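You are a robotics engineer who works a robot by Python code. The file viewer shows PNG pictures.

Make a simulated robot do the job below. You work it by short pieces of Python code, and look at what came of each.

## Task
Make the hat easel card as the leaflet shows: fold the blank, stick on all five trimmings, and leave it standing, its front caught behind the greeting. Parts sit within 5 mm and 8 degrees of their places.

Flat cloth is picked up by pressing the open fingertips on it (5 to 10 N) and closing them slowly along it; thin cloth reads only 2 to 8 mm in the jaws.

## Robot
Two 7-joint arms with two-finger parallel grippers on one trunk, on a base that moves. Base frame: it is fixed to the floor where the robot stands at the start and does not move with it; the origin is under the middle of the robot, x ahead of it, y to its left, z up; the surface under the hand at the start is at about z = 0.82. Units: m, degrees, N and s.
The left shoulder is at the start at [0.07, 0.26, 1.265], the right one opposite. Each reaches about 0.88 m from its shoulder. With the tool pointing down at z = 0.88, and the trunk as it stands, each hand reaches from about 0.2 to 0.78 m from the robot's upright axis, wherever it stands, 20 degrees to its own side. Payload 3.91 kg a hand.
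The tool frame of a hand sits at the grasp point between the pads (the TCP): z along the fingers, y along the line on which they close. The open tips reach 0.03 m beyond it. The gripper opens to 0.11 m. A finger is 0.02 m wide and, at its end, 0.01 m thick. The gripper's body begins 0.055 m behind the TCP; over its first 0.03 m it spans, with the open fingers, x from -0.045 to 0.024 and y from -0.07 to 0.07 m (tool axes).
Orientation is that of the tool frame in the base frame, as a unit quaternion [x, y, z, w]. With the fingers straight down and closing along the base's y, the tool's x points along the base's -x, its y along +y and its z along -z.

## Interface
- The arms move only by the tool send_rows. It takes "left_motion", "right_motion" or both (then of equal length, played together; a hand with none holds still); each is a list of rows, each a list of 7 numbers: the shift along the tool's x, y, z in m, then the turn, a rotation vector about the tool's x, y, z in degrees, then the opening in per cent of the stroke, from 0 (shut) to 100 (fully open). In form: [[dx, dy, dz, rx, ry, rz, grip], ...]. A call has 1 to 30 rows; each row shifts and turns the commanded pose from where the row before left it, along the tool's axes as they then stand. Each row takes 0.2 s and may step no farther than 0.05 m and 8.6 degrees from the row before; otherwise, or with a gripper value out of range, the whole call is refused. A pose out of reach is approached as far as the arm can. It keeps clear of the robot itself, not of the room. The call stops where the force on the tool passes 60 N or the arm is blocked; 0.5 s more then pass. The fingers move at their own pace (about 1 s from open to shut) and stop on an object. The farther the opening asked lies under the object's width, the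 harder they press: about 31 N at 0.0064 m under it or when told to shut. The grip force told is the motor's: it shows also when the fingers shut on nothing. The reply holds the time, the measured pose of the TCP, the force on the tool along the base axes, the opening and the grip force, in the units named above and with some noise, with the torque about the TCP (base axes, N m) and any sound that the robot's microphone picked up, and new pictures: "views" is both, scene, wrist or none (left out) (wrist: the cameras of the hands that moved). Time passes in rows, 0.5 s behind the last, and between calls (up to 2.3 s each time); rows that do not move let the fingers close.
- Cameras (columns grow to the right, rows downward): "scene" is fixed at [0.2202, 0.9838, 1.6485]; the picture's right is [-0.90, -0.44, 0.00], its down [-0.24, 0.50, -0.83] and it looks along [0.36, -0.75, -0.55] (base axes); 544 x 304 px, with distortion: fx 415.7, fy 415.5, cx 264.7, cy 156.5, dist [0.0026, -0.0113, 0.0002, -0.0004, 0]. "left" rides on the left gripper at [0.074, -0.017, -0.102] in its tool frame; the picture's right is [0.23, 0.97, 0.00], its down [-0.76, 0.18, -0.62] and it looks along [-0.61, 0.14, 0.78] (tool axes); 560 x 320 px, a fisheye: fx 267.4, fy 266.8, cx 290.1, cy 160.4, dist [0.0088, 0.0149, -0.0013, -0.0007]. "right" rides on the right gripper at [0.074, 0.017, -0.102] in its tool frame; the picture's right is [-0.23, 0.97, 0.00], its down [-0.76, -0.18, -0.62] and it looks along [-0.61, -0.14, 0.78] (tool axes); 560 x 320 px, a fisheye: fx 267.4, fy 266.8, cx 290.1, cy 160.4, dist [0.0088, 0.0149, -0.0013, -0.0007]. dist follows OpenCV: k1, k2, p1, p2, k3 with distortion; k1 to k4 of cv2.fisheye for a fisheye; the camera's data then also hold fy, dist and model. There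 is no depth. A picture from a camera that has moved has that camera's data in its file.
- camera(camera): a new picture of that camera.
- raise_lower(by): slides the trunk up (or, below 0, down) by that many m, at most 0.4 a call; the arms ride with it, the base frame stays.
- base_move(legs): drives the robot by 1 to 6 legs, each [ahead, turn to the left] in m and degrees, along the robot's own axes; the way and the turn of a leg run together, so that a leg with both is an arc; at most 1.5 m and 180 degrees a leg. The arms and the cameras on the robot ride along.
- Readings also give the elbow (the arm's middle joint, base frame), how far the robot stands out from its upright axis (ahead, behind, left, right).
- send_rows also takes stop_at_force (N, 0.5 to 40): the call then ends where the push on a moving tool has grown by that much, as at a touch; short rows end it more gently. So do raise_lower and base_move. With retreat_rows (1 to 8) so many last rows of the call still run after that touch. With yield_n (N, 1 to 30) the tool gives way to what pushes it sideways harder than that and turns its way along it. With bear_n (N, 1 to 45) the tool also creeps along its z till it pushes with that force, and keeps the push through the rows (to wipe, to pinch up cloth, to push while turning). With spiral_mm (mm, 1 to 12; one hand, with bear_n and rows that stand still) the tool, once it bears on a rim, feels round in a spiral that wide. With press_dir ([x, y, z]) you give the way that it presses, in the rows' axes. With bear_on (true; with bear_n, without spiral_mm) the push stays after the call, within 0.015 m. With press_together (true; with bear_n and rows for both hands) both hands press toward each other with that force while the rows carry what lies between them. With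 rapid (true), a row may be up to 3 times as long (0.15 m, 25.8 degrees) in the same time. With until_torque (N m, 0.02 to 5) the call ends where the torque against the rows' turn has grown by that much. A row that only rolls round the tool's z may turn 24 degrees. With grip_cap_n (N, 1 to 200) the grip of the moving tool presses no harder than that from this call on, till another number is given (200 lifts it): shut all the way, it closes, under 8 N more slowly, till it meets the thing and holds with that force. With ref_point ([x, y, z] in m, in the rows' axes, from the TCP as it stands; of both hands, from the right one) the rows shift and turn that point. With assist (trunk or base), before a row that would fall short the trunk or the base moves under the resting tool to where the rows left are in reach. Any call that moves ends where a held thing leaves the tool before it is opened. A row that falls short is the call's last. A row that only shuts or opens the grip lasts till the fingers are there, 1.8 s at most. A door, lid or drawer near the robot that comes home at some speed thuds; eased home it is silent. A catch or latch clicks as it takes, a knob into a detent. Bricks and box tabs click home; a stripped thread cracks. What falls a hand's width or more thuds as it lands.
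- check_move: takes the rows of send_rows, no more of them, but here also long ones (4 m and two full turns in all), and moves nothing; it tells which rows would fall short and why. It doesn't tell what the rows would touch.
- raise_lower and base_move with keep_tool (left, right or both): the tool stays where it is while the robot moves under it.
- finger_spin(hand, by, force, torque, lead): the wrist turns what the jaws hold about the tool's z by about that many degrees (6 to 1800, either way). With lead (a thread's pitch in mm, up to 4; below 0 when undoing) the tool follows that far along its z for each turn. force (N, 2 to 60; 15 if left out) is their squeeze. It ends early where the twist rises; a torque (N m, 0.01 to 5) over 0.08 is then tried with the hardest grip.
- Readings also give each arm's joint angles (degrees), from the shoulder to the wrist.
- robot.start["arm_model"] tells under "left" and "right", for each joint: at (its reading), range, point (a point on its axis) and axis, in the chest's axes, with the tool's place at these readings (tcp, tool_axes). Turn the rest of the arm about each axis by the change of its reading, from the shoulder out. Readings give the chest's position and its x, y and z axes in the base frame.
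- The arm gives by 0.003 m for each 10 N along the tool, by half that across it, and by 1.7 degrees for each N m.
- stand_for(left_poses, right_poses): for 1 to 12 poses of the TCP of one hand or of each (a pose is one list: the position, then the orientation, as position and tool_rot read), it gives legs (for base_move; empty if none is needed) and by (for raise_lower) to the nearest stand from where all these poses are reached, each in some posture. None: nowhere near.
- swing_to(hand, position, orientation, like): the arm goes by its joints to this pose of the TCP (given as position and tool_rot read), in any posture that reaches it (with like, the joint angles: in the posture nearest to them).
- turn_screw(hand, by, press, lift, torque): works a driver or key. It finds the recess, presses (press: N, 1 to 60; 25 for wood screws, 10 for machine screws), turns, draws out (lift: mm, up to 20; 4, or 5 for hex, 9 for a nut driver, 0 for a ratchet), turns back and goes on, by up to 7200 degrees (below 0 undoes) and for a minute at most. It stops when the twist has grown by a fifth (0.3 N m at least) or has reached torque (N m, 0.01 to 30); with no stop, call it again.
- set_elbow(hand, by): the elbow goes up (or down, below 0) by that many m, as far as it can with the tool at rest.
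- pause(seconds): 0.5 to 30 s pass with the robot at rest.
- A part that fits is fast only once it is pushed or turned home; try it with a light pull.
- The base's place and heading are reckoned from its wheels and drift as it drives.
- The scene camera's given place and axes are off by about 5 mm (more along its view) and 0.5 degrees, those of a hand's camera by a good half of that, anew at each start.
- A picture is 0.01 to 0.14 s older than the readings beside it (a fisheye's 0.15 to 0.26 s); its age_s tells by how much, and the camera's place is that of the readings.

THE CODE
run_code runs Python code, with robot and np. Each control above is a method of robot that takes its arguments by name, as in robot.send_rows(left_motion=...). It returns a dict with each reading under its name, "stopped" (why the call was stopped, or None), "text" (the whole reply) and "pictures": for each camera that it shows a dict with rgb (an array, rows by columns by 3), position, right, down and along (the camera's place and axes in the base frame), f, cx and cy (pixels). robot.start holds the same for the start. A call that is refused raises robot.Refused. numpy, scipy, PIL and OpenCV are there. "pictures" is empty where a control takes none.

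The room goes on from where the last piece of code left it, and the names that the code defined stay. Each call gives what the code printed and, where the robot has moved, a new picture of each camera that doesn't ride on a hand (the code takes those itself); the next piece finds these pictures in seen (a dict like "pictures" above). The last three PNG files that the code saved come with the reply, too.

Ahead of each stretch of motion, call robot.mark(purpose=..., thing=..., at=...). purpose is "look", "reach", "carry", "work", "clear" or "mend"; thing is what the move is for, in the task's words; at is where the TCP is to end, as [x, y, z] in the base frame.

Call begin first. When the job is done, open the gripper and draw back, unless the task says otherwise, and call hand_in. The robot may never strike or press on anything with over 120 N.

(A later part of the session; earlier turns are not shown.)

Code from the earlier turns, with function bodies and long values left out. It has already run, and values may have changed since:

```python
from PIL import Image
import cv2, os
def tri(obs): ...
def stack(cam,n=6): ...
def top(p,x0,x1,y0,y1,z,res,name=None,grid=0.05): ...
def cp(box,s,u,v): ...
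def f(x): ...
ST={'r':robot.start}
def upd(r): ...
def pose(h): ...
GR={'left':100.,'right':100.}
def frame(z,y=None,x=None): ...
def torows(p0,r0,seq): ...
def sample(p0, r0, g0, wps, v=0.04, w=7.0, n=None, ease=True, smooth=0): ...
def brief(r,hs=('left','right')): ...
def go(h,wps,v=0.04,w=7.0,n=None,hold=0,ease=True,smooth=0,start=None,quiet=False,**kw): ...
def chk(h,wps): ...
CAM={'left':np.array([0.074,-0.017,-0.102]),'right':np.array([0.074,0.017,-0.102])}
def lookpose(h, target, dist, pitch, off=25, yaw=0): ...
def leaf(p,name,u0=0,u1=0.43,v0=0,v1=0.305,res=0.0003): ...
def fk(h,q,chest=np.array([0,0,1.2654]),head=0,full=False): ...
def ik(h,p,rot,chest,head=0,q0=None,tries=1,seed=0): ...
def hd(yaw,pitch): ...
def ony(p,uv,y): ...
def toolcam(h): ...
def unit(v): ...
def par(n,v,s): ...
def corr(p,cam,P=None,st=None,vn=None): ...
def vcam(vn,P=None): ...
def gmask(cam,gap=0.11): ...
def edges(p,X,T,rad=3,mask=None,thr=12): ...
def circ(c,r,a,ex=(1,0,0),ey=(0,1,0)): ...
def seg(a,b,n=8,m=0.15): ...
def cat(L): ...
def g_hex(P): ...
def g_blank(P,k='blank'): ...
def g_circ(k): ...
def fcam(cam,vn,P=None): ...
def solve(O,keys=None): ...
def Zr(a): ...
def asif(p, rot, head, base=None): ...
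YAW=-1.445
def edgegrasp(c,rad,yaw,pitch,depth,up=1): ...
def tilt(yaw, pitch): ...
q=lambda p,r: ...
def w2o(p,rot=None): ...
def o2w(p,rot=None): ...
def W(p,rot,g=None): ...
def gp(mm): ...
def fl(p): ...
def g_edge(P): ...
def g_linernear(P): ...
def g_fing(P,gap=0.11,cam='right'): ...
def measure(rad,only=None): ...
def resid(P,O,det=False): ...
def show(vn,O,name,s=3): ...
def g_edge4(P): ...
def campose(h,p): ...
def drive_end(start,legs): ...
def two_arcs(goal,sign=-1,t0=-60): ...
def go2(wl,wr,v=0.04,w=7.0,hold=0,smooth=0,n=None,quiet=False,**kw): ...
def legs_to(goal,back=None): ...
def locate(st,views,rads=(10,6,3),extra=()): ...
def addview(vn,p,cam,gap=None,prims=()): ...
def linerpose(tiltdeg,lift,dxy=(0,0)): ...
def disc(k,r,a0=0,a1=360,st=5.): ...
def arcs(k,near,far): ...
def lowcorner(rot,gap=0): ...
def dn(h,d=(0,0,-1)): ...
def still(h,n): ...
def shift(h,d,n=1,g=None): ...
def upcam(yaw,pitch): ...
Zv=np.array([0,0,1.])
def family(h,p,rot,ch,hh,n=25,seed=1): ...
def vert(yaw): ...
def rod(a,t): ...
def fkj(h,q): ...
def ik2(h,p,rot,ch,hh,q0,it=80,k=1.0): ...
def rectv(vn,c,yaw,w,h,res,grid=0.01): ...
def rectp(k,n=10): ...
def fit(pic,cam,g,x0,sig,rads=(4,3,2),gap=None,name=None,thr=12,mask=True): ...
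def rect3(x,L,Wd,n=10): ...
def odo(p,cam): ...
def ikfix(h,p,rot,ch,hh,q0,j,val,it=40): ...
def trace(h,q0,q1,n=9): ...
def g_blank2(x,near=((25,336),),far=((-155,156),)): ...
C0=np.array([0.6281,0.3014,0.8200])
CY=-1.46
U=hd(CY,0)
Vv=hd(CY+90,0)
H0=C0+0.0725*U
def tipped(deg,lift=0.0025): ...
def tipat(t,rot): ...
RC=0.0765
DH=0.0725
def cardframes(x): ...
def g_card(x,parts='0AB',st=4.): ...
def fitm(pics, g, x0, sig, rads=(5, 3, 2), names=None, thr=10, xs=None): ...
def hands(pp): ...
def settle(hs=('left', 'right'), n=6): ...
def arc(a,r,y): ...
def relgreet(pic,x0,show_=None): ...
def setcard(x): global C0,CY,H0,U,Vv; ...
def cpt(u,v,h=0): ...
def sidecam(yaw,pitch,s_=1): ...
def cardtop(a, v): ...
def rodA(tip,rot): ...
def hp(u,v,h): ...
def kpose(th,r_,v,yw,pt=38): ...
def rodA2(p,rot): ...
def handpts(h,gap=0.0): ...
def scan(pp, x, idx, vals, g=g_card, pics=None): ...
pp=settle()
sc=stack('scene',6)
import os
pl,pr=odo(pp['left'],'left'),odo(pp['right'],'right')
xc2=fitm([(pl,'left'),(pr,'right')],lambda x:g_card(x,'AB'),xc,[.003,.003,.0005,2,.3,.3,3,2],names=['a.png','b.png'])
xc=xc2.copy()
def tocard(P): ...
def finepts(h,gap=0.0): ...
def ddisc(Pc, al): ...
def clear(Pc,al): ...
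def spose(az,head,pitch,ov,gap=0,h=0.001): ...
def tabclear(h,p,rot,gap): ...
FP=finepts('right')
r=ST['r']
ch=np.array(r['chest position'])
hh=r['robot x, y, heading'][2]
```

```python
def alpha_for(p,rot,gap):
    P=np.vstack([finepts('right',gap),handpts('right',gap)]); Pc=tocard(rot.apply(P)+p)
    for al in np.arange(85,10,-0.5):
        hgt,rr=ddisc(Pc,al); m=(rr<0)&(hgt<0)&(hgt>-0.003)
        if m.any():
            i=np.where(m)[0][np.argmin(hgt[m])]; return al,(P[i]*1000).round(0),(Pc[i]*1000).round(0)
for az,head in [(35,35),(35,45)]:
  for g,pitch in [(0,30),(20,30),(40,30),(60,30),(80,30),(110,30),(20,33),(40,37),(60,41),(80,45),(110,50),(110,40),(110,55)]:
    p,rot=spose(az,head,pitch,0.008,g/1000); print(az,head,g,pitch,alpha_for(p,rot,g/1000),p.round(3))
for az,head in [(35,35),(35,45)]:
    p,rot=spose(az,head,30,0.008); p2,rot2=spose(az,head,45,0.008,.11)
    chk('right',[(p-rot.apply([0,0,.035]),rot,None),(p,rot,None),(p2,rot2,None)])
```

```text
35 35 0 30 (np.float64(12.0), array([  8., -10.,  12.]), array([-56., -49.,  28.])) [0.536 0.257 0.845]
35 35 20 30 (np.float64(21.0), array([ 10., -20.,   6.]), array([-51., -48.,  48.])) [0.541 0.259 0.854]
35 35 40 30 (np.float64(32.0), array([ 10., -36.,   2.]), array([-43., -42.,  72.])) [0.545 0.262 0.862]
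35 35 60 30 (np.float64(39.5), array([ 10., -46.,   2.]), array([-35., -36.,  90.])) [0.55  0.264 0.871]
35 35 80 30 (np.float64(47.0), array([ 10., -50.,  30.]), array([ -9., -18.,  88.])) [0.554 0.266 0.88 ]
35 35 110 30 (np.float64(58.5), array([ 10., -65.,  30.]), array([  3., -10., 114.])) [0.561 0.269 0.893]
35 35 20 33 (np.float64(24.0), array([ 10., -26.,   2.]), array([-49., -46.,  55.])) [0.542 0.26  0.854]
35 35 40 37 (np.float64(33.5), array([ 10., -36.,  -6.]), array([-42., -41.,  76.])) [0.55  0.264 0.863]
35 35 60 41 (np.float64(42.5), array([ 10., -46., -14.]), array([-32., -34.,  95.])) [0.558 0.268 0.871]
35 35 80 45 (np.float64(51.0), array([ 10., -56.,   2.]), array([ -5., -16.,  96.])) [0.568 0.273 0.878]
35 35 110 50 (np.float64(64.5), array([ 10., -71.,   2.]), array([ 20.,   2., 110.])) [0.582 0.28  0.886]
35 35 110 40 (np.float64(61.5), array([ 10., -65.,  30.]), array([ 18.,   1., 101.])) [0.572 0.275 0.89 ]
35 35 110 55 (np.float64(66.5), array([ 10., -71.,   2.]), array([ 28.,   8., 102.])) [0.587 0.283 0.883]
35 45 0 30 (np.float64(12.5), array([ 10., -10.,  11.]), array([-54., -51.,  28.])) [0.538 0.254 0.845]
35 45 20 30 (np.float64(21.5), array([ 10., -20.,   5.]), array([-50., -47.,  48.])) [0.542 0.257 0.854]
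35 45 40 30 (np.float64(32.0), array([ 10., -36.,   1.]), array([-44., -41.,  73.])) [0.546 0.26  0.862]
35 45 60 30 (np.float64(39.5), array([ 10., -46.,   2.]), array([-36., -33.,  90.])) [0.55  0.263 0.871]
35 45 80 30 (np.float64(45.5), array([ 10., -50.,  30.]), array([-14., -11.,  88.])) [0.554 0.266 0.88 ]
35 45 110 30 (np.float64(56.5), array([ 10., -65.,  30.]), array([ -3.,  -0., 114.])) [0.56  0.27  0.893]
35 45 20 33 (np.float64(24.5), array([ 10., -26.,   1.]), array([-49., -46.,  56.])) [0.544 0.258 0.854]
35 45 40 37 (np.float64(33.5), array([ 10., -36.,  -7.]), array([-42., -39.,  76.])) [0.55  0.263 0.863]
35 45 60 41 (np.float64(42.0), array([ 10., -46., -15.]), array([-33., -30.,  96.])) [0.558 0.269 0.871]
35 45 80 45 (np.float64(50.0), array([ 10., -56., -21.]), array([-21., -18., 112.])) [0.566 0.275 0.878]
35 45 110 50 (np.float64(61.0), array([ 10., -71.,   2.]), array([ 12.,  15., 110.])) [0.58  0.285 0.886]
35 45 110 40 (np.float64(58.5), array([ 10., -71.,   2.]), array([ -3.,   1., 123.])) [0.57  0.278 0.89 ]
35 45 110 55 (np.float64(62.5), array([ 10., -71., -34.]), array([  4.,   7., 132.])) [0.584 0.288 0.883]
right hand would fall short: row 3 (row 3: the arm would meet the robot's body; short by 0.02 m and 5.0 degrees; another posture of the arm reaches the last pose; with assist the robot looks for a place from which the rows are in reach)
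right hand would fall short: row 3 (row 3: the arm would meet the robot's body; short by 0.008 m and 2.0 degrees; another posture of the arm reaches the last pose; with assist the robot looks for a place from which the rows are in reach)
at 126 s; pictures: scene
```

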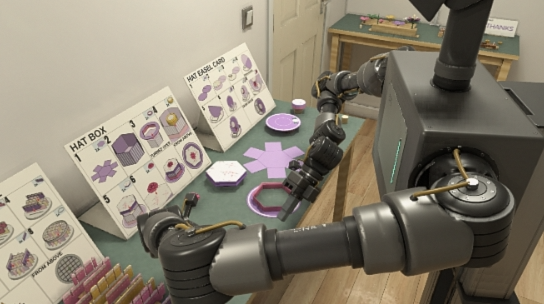

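```python
def rimz(p,rot,gap,al):
    # where the rim crosses the upper finger (tool z, mm) and how high above the thin part's back
    t=np.radians(np.arange(-88,89,.25)); a=np.array([-np.cos(np.radians(al)),0,np.sin(np.radians(al))])
    Pc=np.array([DH,0,0.0005])+a*DH+RC*(np.cos(t)[:,None]*a+np.sin(t)[:,None]*[0,1,0])
    Wp=C0+Pc[:,:1]*U+Pc[:,1:2]*Vv+Pc[:,2:]*Zv; T=rot.inv().apply(Wp-p); m=(np.abs(T[:,0])<.0097)&(T[:,2]<0.06)
    T=T[m]; 
    if not len(T): return None
    i=T[:,2].argmin(); return round(T[i,2]*1000,1),round((-T[i,1]-gap/2-.0102)*1000,1)
for az,head,pitch in [(35,35,15),(35,35,20),(35,35,25),(35,42,20),(30,38,20)]:
  print(az,head,pitch)
  for g in (10,20,30,40,50,60,80,110):
    p,rot=spose(az,head,pitch,0.008,g/1000); a=alpha_for(p,rot,g/1000); print('   ',g,a[0],a[1],rimz(p,rot,g/1000,a[0]),'tab',round(tabclear('right',p,rot,g/1000)*1000))
def lpinch(al,tau,d,t):
    # tool in the plane of A (raised al from the base); upper finger edge crosses v=RC at d below the crease; tip t beyond that along the centre line
    a=-np.cos(np.radians(al))*U+np.sin(np.radians(al))*Zv; z=-Vv*np.cos(np.radians(tau))-a*np.sin(np.radians(tau)); x=a*np.cos(np.radians(tau))-Vv*np.sin(np.radians(tau))
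    s=d+0.01/np.cos(np.radians(tau)); c=H0+0.0003*Zv+a*(DH-s)+Vv*RC
    return c+z*(t-0.03),frame(z,x=x)
for al in (54,58,62,70):
  for tau in (35,40,45):
    p,rot=lpinch(al,tau,0.012,0.027); Wp=rot.apply(handpts('left',0.024))+p; HP=handpts('left',0.024)
    print(al,tau,'body h',round((Wp[HP[:,2]<-.05,2].min()-.8195)*1000),'finger h',round((Wp[HP[:,2]>-.05,2].min()-.8195)*1000),'rack',round((Wp[Wp[:,1]>0.495,2].min()-.86)*1000),ik2('left',p,rot,ch,hh,r['left_joint angles']))
```

```text
35 35 15
    10 14.5 [ 10. -15.  18.] (np.float64(17.0), np.float64(0.9)) tab 30
    20 19.0 [ 10. -20.  30.] (np.float64(16.8), np.float64(1.4)) tab 31
    30 23.5 [ 10. -25.  30.] (np.float64(17.3), np.float64(1.9)) tab 32
    40 28.0 [ 10. -30.  30.] (np.float64(18.5), np.float64(2.1)) tab 32
    50 32.5 [ 10. -35.  30.] (np.float64(20.4), np.float64(2.5)) tab 32
    60 36.5 [ 10. -40.  30.] (np.float64(22.8), np.float64(2.4)) tab 32
    80 44.0 [ 10. -50.  30.] (np.float64(29.5), np.float64(1.0)) tab 32
Traceback (most recent call last):
  File "code89", line 12, in <module>
    p,rot=spose(az,head,pitch,0.008,g/1000); a=alpha_for(p,rot,g/1000); print('   ',g,a[0],a[1],rimz(p,rot,g/1000,a[0]),'tab',round(tabclear('right',p,rot,g/1000)*1000))
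                                                                                      ~^^^
TypeError: 'NoneType' object is not subscriptable
at 126 s; pictures: none, as the robot has not moved
```

```python
for az,head,pitch in [(35,35,20),(35,35,25),(35,42,20),(30,38,20),(35,42,23)]:
  print(az,head,pitch)
  for g in (10,20,30,40,50,60,80,110):
    p,rot=spose(az,head,pitch,0.008,g/1000); a=alpha_for(p,rot,g/1000)
    if a: print('   ',g,a[0],a[1],rimz(p,rot,g/1000,a[0]),'tab',round(tabclear('right',p,rot,g/1000)*1000))
def lpinch(al,tau,d,t):
    a=-np.cos(np.radians(al))*U+np.sin(np.radians(al))*Zv; z=-Vv*np.cos(np.radians(tau))-a*np.sin(np.radians(tau)); x=a*np.cos(np.radians(tau))-Vv*np.sin(np.radians(tau))
    s=d+0.01/np.cos(np.radians(tau)); c=H0+0.0003*Zv+a*(DH-s)+Vv*RC
    return c+z*(t-0.03),frame(z,x=x)
for al in (54,58,62,70):
  for tau in (35,40,45):
    p,rot=lpinch(al,tau,0.012,0.027); Wp=rot.apply(handpts('left',0.024))+p; HP=handpts('left',0.024)
    print(al,tau,'body h',round((Wp[HP[:,2]<-.05,2].min()-.8195)*1000),'finger h',round((Wp[HP[:,2]>-.05,2].min()-.8195)*1000),'rack',round((Wp[Wp[:,1]>0.495,2].min()-.86)*1000),ik2('left',p,rot,ch,hh,r['left_joint angles']))
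```

```text
35 35 20
    10 15.0 [ 10. -15.  15.] (np.float64(14.2), np.float64(1.0)) tab 34
    20 19.5 [ 10. -20.  14.] (np.float64(13.1), np.float64(1.5)) tab 34
    30 24.0 [ 10. -25.  30.] (np.float64(12.8), np.float64(2.1)) tab 34
    40 28.5 [ 10. -30.  30.] (np.float64(13.1), np.float64(2.4)) tab 34
    50 33.0 [ 10. -35.  30.] (np.float64(14.2), np.float64(2.6)) tab 34
    60 37.0 [ 10. -40.  30.] (np.float64(15.9), np.float64(2.7)) tab 34
    80 45.0 [ 10. -50.  30.] (np.float64(21.6), np.float64(3.0)) tab 34
    110 52.0 [ 10. -55.  30.] (np.float64(29.6), np.float64(-9.3)) tab 34
35 35 25
    10 16.0 [ 10. -15.  12.] (np.float64(11.0), np.float64(2.0)) tab 37
    20 20.0 [ 10. -20.  10.] (np.float64(9.3), np.float64(1.3)) tab 37
    30 24.5 [ 10. -25.   9.] (np.float64(8.2), np.float64(1.9)) tab 37
    40 28.5 [ 10. -30.   8.] (np.float64(7.7), np.float64(1.3)) tab 37
    50 33.0 [ 10. -35.  30.] (np.float64(7.9), np.float64(1.6)) tab 37
    60 37.5 [ 10. -40.  30.] (np.float64(8.8), np.float64(2.5)) tab 37
    80 46.0 [ 10. -50.  30.] (np.float64(13.4), np.float64(4.6)) tab 37
    110 57.0 [ 10. -65.  30.] (np.float64(25.7), np.float64(3.2)) tab 37
35 42 20
    10 15.5 [ 10. -15.  14.] (np.float64(13.6), np.float64(0.5)) tab 24
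    20 19.5 [ 10. -20.  13.] (np.float64(12.5), np.float64(-0.4)) tab 27
    30 24.0 [ 10. -25.  12.] (np.float64(11.9), np.float64(0.3)) tab 27
    40 28.5 [ 10. -30.  30.] (np.float64(12.1), np.float64(1.3)) tab 27
    50 32.5 [ 10. -35.  30.] (np.float64(13.0), np.float64(1.4)) tab 27
    60 37.0 [ 10. -40.  30.] (np.float64(15.0), np.float64(3.0)) tab 28
    80 44.5 [ 10. -50.  30.] (np.float64(20.9), np.float64(2.8)) tab 29
    110 51.0 [ 10. -55.  30.] (np.float64(29.1), np.float64(-10.1)) tab 29
30 38 20
    10 15.0 [ 10. -15.  14.] (np.float64(13.6), np.float64(0.2)) tab 31
    20 19.0 [ 10. -20.  13.] (np.float64(12.5), np.float64(-0.3)) tab 34
    30 23.5 [ 10. -25.  13.] (np.float64(12.1), np.float64(0.6)) tab 34
    40 27.5 [ 10. -30.  30.] (np.float64(12.3), np.float64(0.6)) tab 34
    50 32.0 [ 10. -35.  30.] (np.float64(13.5), np.float64(1.9)) tab 34
    60 36.0 [ 10. -40.  30.] (np.float64(15.3), np.float64(2.3)) tab 34
    80 44.0 [ 10. -50.  30.] (np.float64(21.6), np.float64(3.1)) tab 34
    110 50.5 [ 10. -55.  30.] (np.float64(29.8), np.float64(-10.1)) tab 34
35 42 23
    10 16.0 [ 10. -15.  12.] (np.float64(11.7), np.float64(0.9)) tab 28
    20 20.0 [ 10. -20.  11.] (np.float64(10.3), np.float64(-0.1)) tab 28
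    30 24.5 [ 10. -25.  10.] (np.float64(9.2), np.float64(0.5)) tab 28
    40 28.5 [ 10. -30.   9.] (np.float64(8.9), np.float64(0.3)) tab 28
    50 33.0 [ 10. -35.  30.] (np.float64(9.4), np.float64(1.7)) tab 29
    60 37.0 [ 10. -40.  30.] (np.float64(10.6), np.float64(2.1)) tab 30
    80 45.0 [ 10. -50.  30.] (np.float64(16.0), np.float64(3.6)) tab 32
    110 55.0 [ 10. -65.  30.] (np.float64(29.2), np.float64(0.4)) tab 32
54 35 body h 4 finger h 8 rack -9 (array([  75.,   19., -125.,   79.,    6.,   25., -155.]), 0.0, 17, array([0.45, 0.69, 1.15]))
54 40 body h 8 finger h 6 rack 19 (array([  76.,   20., -124.,   83.,    3.,   18., -156.]), 0.0, 16, array([0.45, 0.69, 1.16]))
54 45 body h 12 finger h 4 rack 27 (array([  77.,   20., -123.,   86.,   -0.,   11., -156.]), 0.0, 16, array([0.45, 0.69, 1.16]))
58 35 body h 9 finger h 10 rack -3 (array([  75.,   19., -123.,   78.,    2.,   27., -153.]), 0.0, 19, array([0.45, 0.68, 1.15]))
58 40 body h 13 finger h 8 rack 25 (array([  76.,   20., -122.,   82.,   -2.,   20., -153.]), 0.0, 19, array([0.45, 0.69, 1.16]))
58 45 body h 18 finger h 7 rack 34 (array([  77.,   20., -121.,   85.,   -5.,   13., -153.]), 0.0, 19, array([0.45, 0.69, 1.17]))
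62 35 body h 14 finger h 13 rack 4 (array([  75.,   18., -121.,   76.,   -3.,   29., -151.]), 0.0, 21, array([0.45, 0.68, 1.15]))
62 40 body h 19 finger h 11 rack 31 (array([  77.,   19., -120.,   80.,   -6.,   22., -151.]), 0.0, 21, array([0.46, 0.68, 1.16]))
62 45 body h 23 finger h 9 rack 40 (array([  77.,   19., -119.,   83.,  -10.,   15., -151.]), 0.0, 21, array([0.46, 0.68, 1.17]))
70 35 body h 24 finger h 17 rack 15 (array([  76.,   16., -118.,   72.,  -10.,   34., -146.]), 0.0, 26, array([0.46, 0.67, 1.16]))
70 40 body h 29 finger h 15 rack 43 (array([  77.,   16., -117.,   75.,  -14.,   28., -147.]), 0.0, 25, array([0.46, 0.67, 1.16]))
70 45 body h 34 finger h 13 rack 52 (array([  78.,   16., -116.,   78.,  -18.,   21., -147.]), 0.0, 25, array([0.47, 0.67, 1.17]))
at 126 s; pictures: none, as the robot has not moved
```

```python
AZ,HE=35,38
def obst(Wp):
    # clearance (m) of world points to table, ring, rack
    dx=(0.5235+0.025*(Wp[:,1]-0.3))-Wp[:,0]; dz=Wp[:,2]-0.8195
    t=np.where((dx>0)&(dz>0),np.hypot(dx,dz),np.maximum(dx,dz)).min()
    dr=np.hypot(Wp[:,0]-0.634,Wp[:,1]-0.068)-0.084; dz=Wp[:,2]-0.845
    g=np.where((dr>0)&(dz>0),np.hypot(dr,dz),np.maximum(dr,dz)).min()
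    dy=0.5-Wp[:,1]; dz=Wp[:,2]-np.where((Wp[:,1]>0.53)&(Wp[:,0]>0.70),0.895,0.86)
    k=np.where((dy>0)&(dz>0),np.hypot(dy,dz),np.maximum(dy,dz)).min()
    return np.round(np.array([t,g,k])*1000)
def pathclr(h,wps,al=13.3,start=None,**kw):
    p0,r0=pose(h) if start is None else start
    for p,rot,g in sample(p0,r0,GR[h],wps,**kw):
        Wp=rot.apply(handpts(h,g*0.0011))+p; print('  ',p.round(3),'table/ring/rack',obst(Wp),'far circle',round(clear(tocard(Wp),al)*1000))
ps,rs=spose(AZ,HE,23,0.008); pre_s=ps-rs.apply([0,0,.025])
pe,re_=spose(AZ,HE,33,0.008,.11)
chk('right',[(pre_s,rs,None),(ps,rs,None),(*spose(AZ,HE,23,0.008,.06),None),(pe,re_,None)])
print(alpha_for(pe,re_,.11))
pathclr('right',[(pre_s,rs,None)],v=.025)
pq,rq=lpinch(58,40,0.012,0.027); pre_q=pq-rq.apply([0,0,.055])
chk('left',[(pre_q,rq,None),(pq,rq,None),(*lpinch(72,40,0.012,0.027),None)])
pathclr('left',[(pre_q,rq,gp(26))],v=.025)
```

```text
every row is in reach
(np.float64(59.0), array([ 10., -65.,  30.]), array([  6.,  -3., 110.]))
   [0.539 0.182 0.89 ] table/ring/rack [ 42.  53. 289.] far circle 37
   [0.534 0.193 0.883] table/ring/rack [ 36.  58. 277.] far circle 30
   [0.53  0.204 0.876] table/ring/rack [ 31.  58. 267.] far circle 24
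   [0.526 0.215 0.869] table/ring/rack [ 25.  50. 256.] far circle 19
   [0.521 0.227 0.862] table/ring/rack [ 19.  53. 247.] far circle 14
   [0.517 0.238 0.856] table/ring/rack [ 14.  66. 237.] far circle 11
   [0.515 0.243 0.852] table/ring/rack [ 11.  73. 233.] far circle 10
every row is in reach
   [0.665 0.363 0.903] table/ring/rack [ 57. 189.  68.] far circle -87
   [0.664 0.374 0.901] table/ring/rack [ 53. 199.  54.] far circle -77
   [0.663 0.385 0.898] table/ring/rack [ 49. 209.  41.] far circle -67
   [0.662 0.396 0.896] table/ring/rack [ 44. 220.  27.] far circle -47
   [0.661 0.408 0.894] table/ring/rack [ 40. 230.  14.] far circle 10
   [0.661 0.413 0.892] table/ring/rack [ 38. 235.   9.] far circle 15
at 126 s; pictures: scene
```

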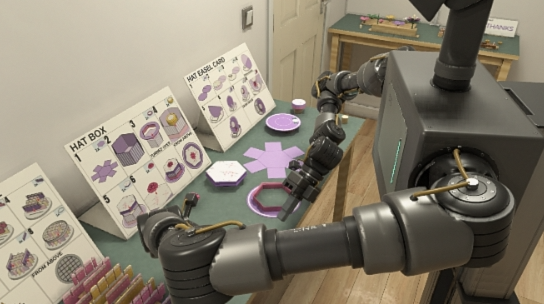

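```python
a58=-np.cos(np.radians(58))*U+np.sin(np.radians(58))*Zv
pre_q=pq-rq.apply([0,0,.055])+0.022*a58
robot.mark(purpose='reach',thing='blank: gap between base and far circle',at=fl(ps))
r=go2([(pre_q,rq,gp(26))],[(pre_s,rs,0)],v=.025,w=6,hold=2,grip_cap_n=200)
pp=settle()
pl,pr=odo(pp['left'],'left'),odo(pp['right'],'right')
x3=fitm([(pl,'left'),(pr,'right')],lambda x:g_card(x,'0AB'),xc,[.003,.003,.0005,2,.3,.3,3,2],names=['a.png','b.png'])
print(np.round(x3,4)); print(pose('right')[0]-pre_s, np.degrees((pose('right')[1].inv()*rs).magnitude()))
```

```text
t 127.9 stopped: None
  left p [0.6492, 0.4146, 0.9123] z [ 0.235 -0.808 -0.539] F [-0.1, 0.3, 0.6] T [0.01, -0.04, -0.03] gap 0.0289 gf 0.0 q [77.2, 30.6, -111.5, 92.0, -13.7, 19.3, -158.2]
  right p [0.5148, 0.243, 0.8513] z [ 0.796  0.46  -0.392] F [-0.2, 0.2, -0.5] T [0.02, 0.0, 0.0] gap 0.0002 gf 22.0 q [-13.4, 15.2, -67.4, 123.9, 63.6, -24.7, -107.9]
  > left joints allow a turn about the tool's z of: [30.0, -360.0]
  > right joints allow a turn about the tool's z of: [280.0, -60.0]
fit left n 88 med 0.16 shift [-0.  -0.1 -0.5]
fit right n 55 med 0.12 shift [-0.1  0.2 -0.2]
[  0.6169   0.2967   0.8212  -7.7312   0.5303   0.0174 166.9269   0.917 ]
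[-0.00041274 -0.00030969 -0.00048936] 0.3510321661621358
at 128 s; pictures: scene, a.png, b.png
```

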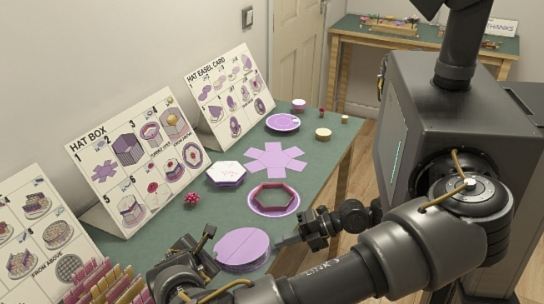

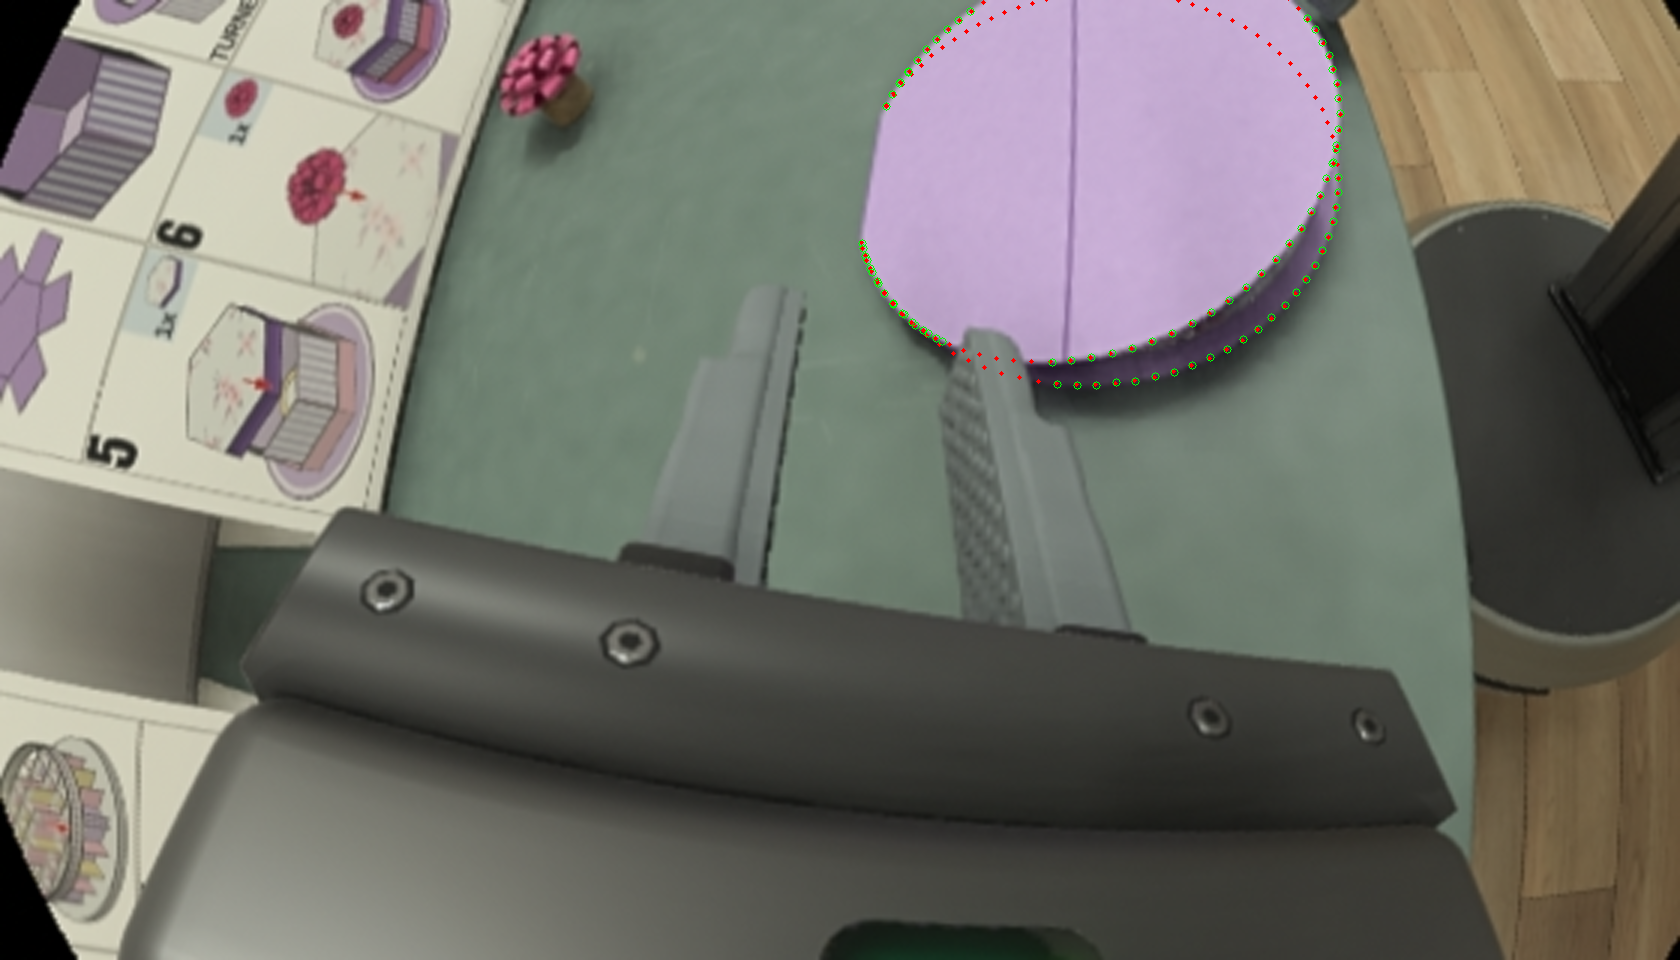

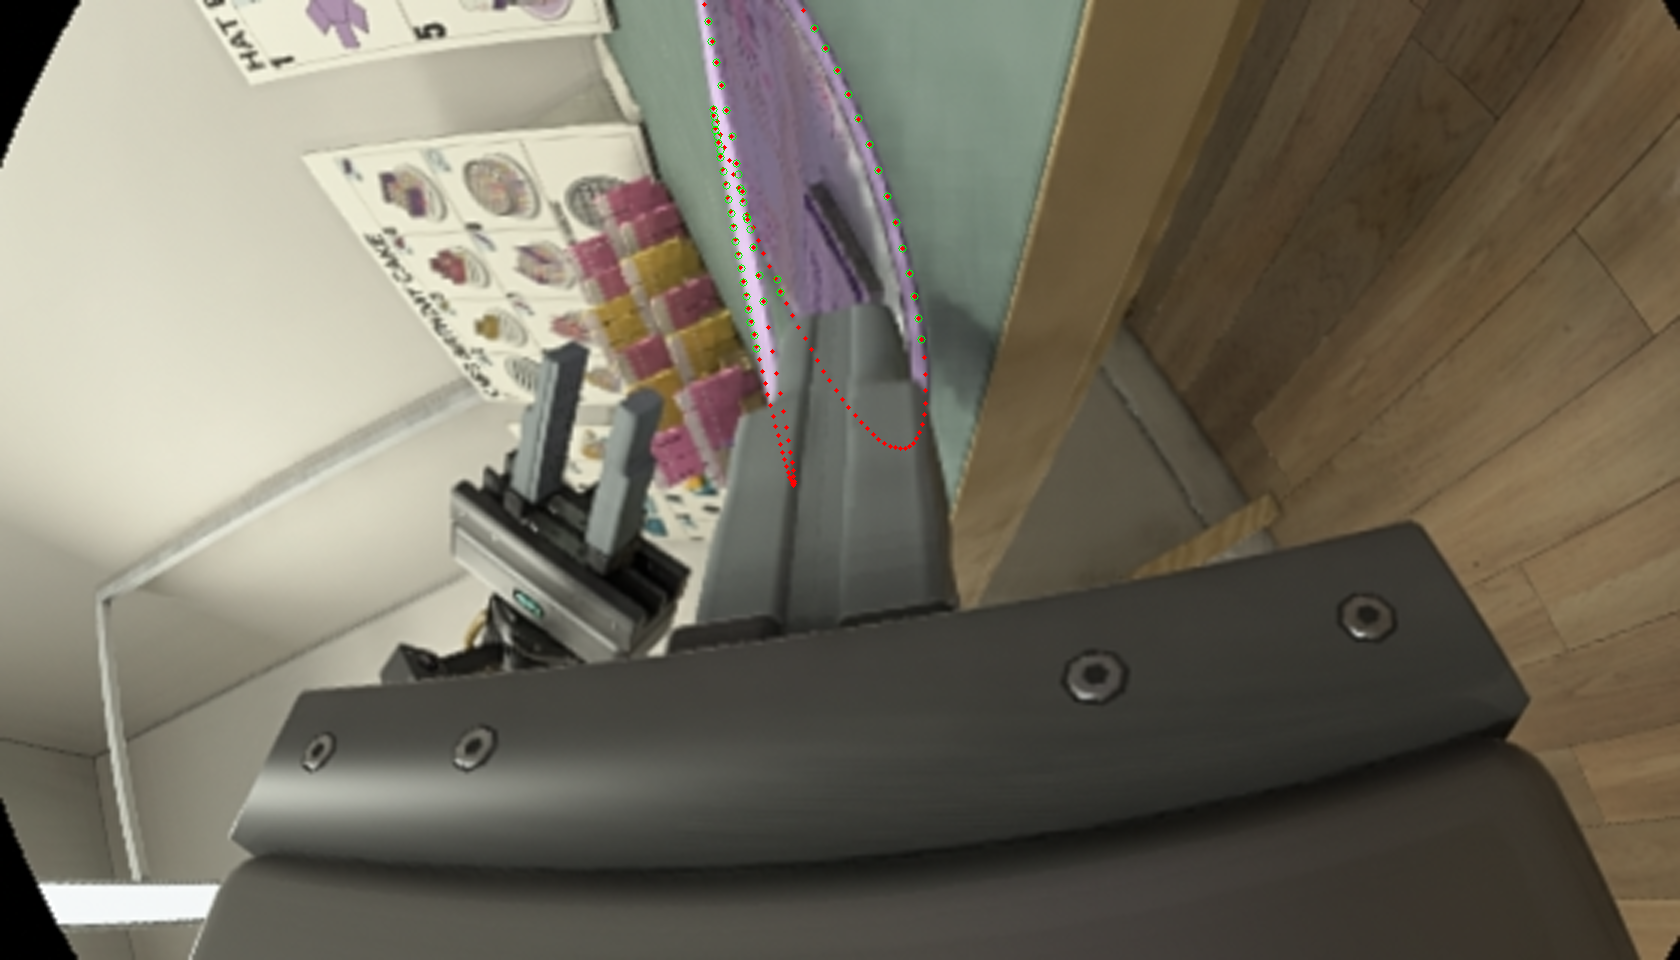

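```python
xc=(xc+x3)/2; setcard(xc)
ps,rs=spose(AZ,HE,23,0.0095,h=0.003)
print('clear',clear(tocard(rs.apply(FP)+ps),13.2))
robot.mark(purpose='work',thing='blank: hold the base down',at=fl(ps-[0,0,.002]))
r=go('right',[(ps,rs,0)],v=.008,ease=False,stop_at_force=3)
if not r['stopped']:
    r=upd(robot.send_rows(right_motion=still('right',4),bear_n=15,press_dir=dn('right'))); brief(r,('right',))
pp=settle()
pl,pr=odo(pp['left'],'left'),odo(pp['right'],'right')
x3=fitm([(pl,'left'),(pr,'right')],lambda x:g_card(x,'0AB'),xc,[.003,.003,.0005,2,.3,.3,3,2],names=['a.png','b.png'])
print(np.round(x3,4)); p,rot=pose('right'); print('lower edge',tocard(p+rot.apply([0,.0102,.03]))*1000,tocard(p+rot.apply([0,-.0102,.03]))*1000)
```

```text
clear 0.0013528506206210863
t 129.5 stopped: None
  right p [0.5369, 0.2547, 0.8458] z [ 0.801  0.454 -0.391] F [0.6, 0.0, 0.2] T [0.04, 0.0, 0.01] gap 0.0002 gf 21.2 q [-10.3, 14.3, -65.8, 120.6, 61.9, -26.9, -104.5]
  > right joints allow a turn about the tool's z of: [280.0, -70.0]
t 130.4 stopped: None
  right p [0.5369, 0.255, 0.8406] z [ 0.807  0.456 -0.376] F [-1.2, -1.4, 15.9] T [0.14, -0.31, -0.02] gap 0.0002 gf 20.6 q [-10.2, 14.8, -65.9, 118.9, 61.0, -25.2, -102.2]
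  > right joints allow a turn about the tool's z of: [280.0, -70.0]
fit left n 70 med 0.25 shift [ 0.  -0.2 -0.1]
fit right n 27 med 0.1 shift [-0.2  0.1 -0. ]
[  0.6183   0.298    0.8212  -7.5495   0.4969  -0.1262 166.3613   3.3224]
lower edge [-54.47437693 -37.76177771  -0.42979805] [-48.31904145 -33.14693047  18.46398479]
at 130 s; pictures: scene, a.png, b.png
```

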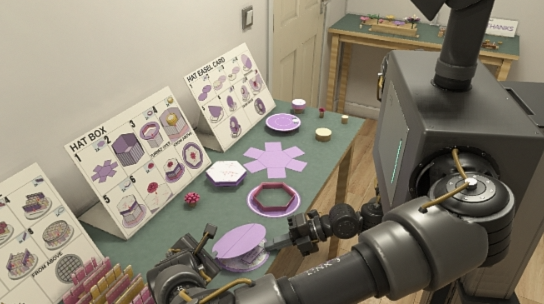

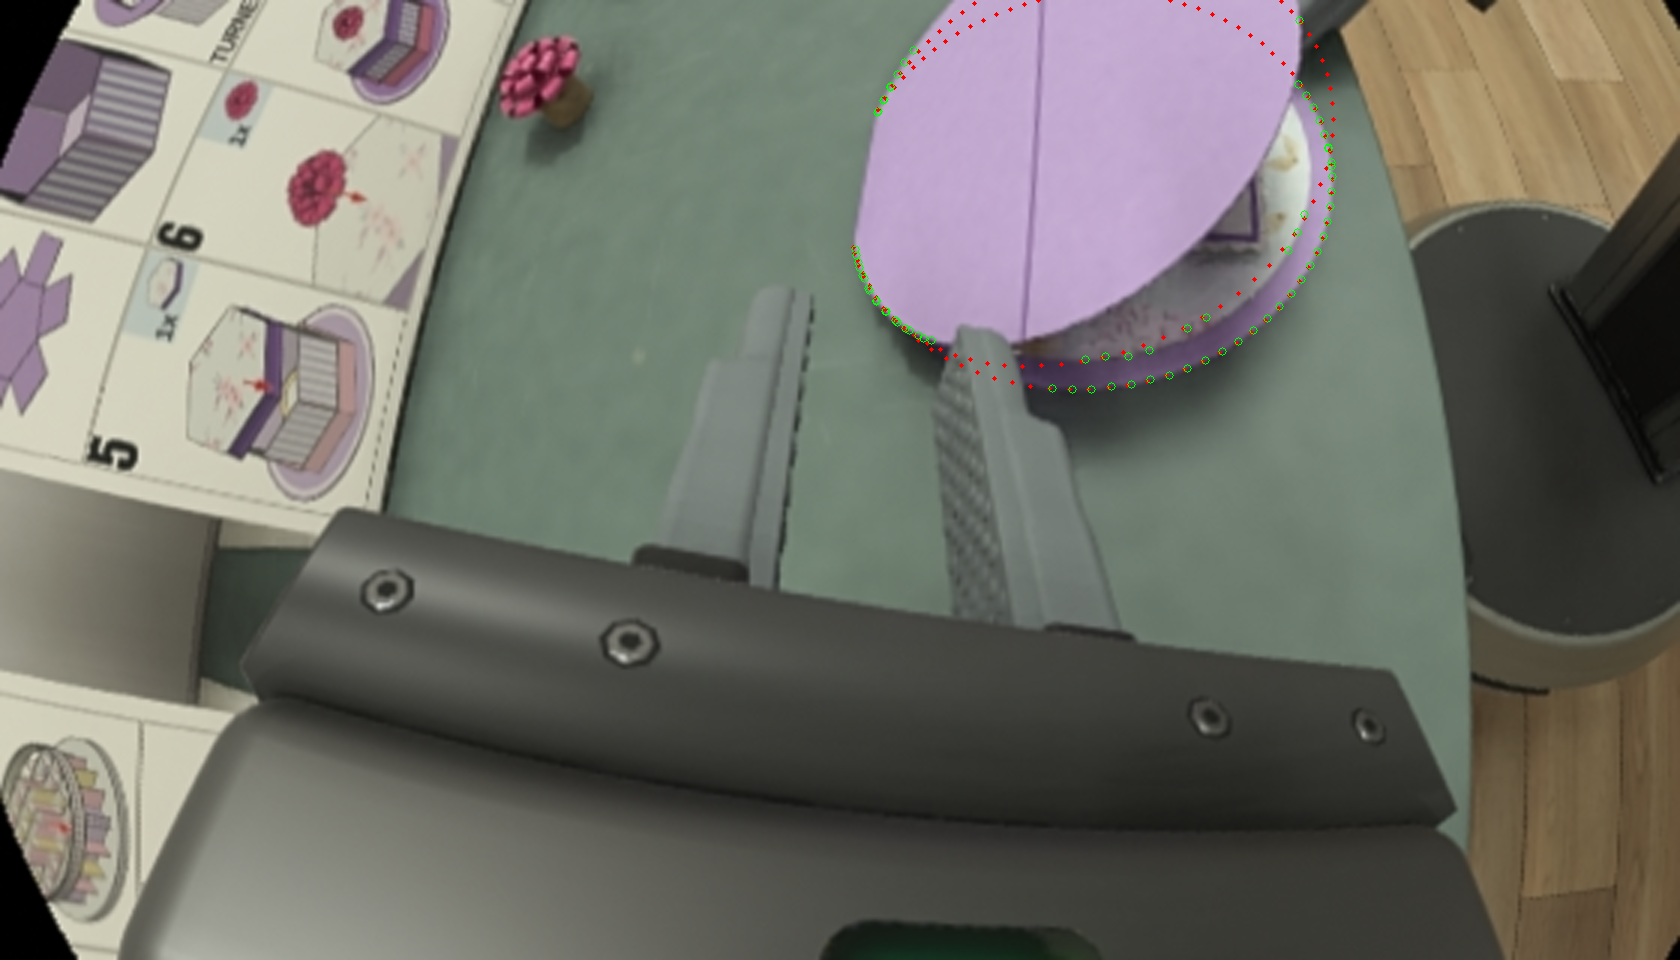

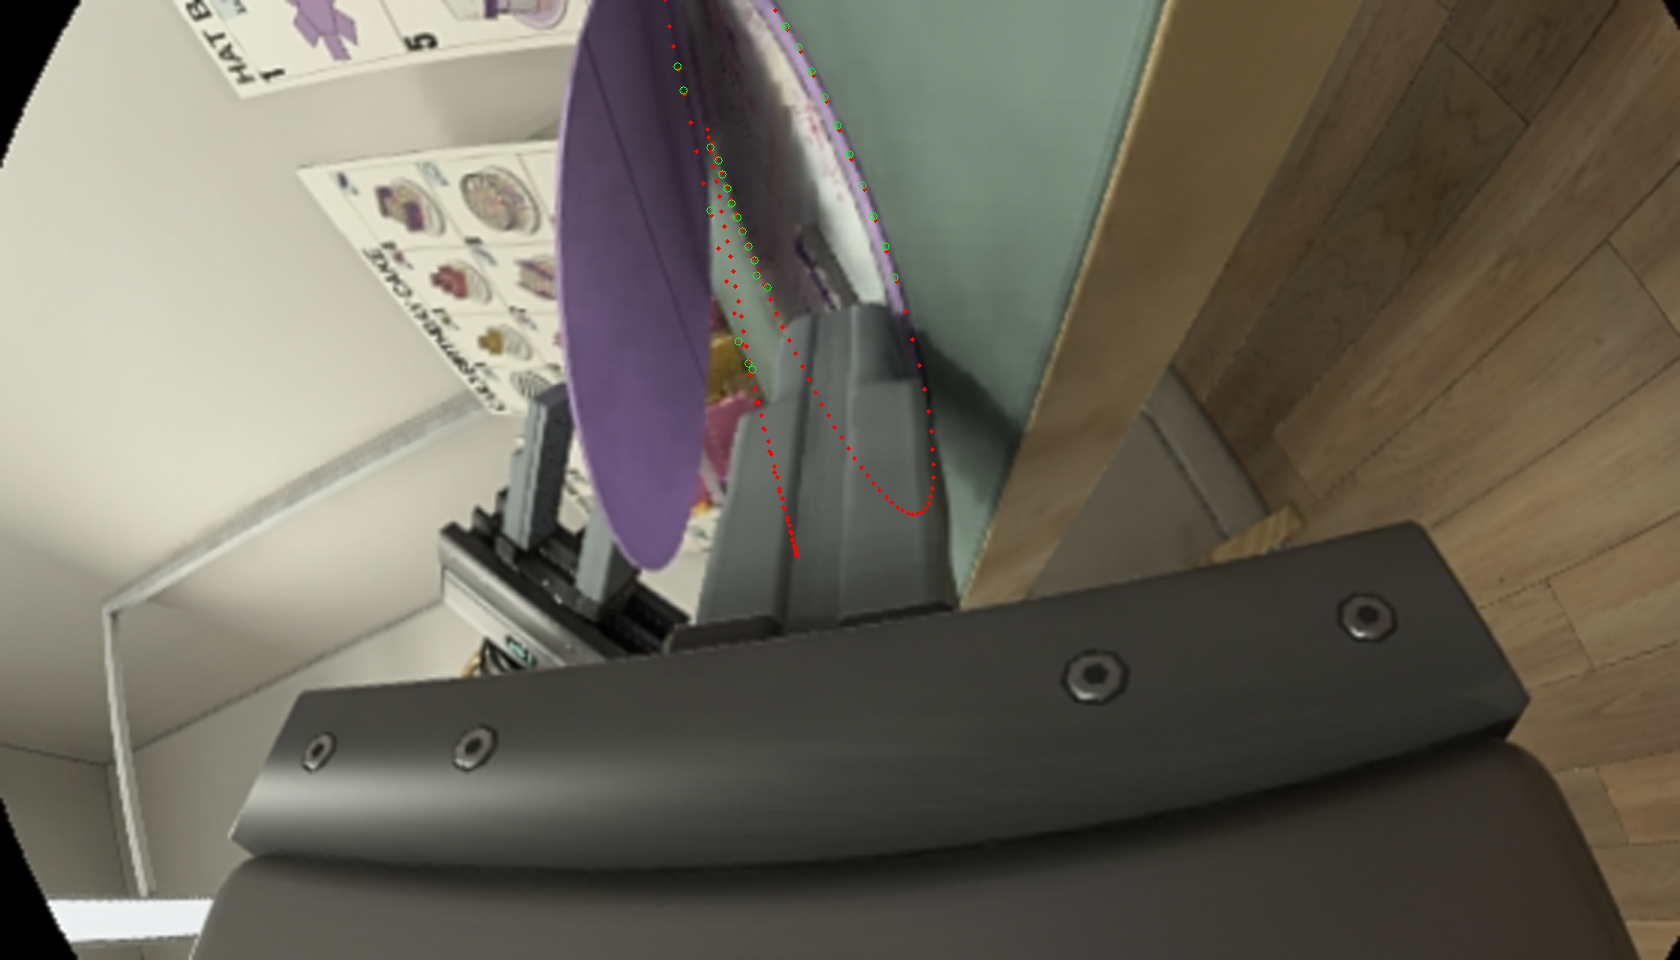

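```python
sco=odo(stack('scene',6),'scene')
best=None
x3=fitm([(pl,'left'),(pr,'right')],lambda x:g_card(x,'0AB'),xc,[.003,.003,.0005,2,.3,.3,15,3],xs=[*xc[:6],151,1],rads=(9,6,4,2),names=['a.png','b.png'])
print(np.round(x3,4))
Image.fromarray(cv2.resize(sco['rgb'][190:304,170:370],None,fx=6,fy=6,interpolation=cv2.INTER_CUBIC)).save('s.png')
```

```text
fit left n 84 med 0.11 shift [ 0.1 -0.1  0.6]
fit right n 68 med 0.13 shift [-0.2 -0.  -0.2]
[  0.6181   0.2977   0.821   -8.3108   0.4861  -0.1307 154.4743   0.5902]
at 130 s; pictures: a.png, b.png, s.png
```

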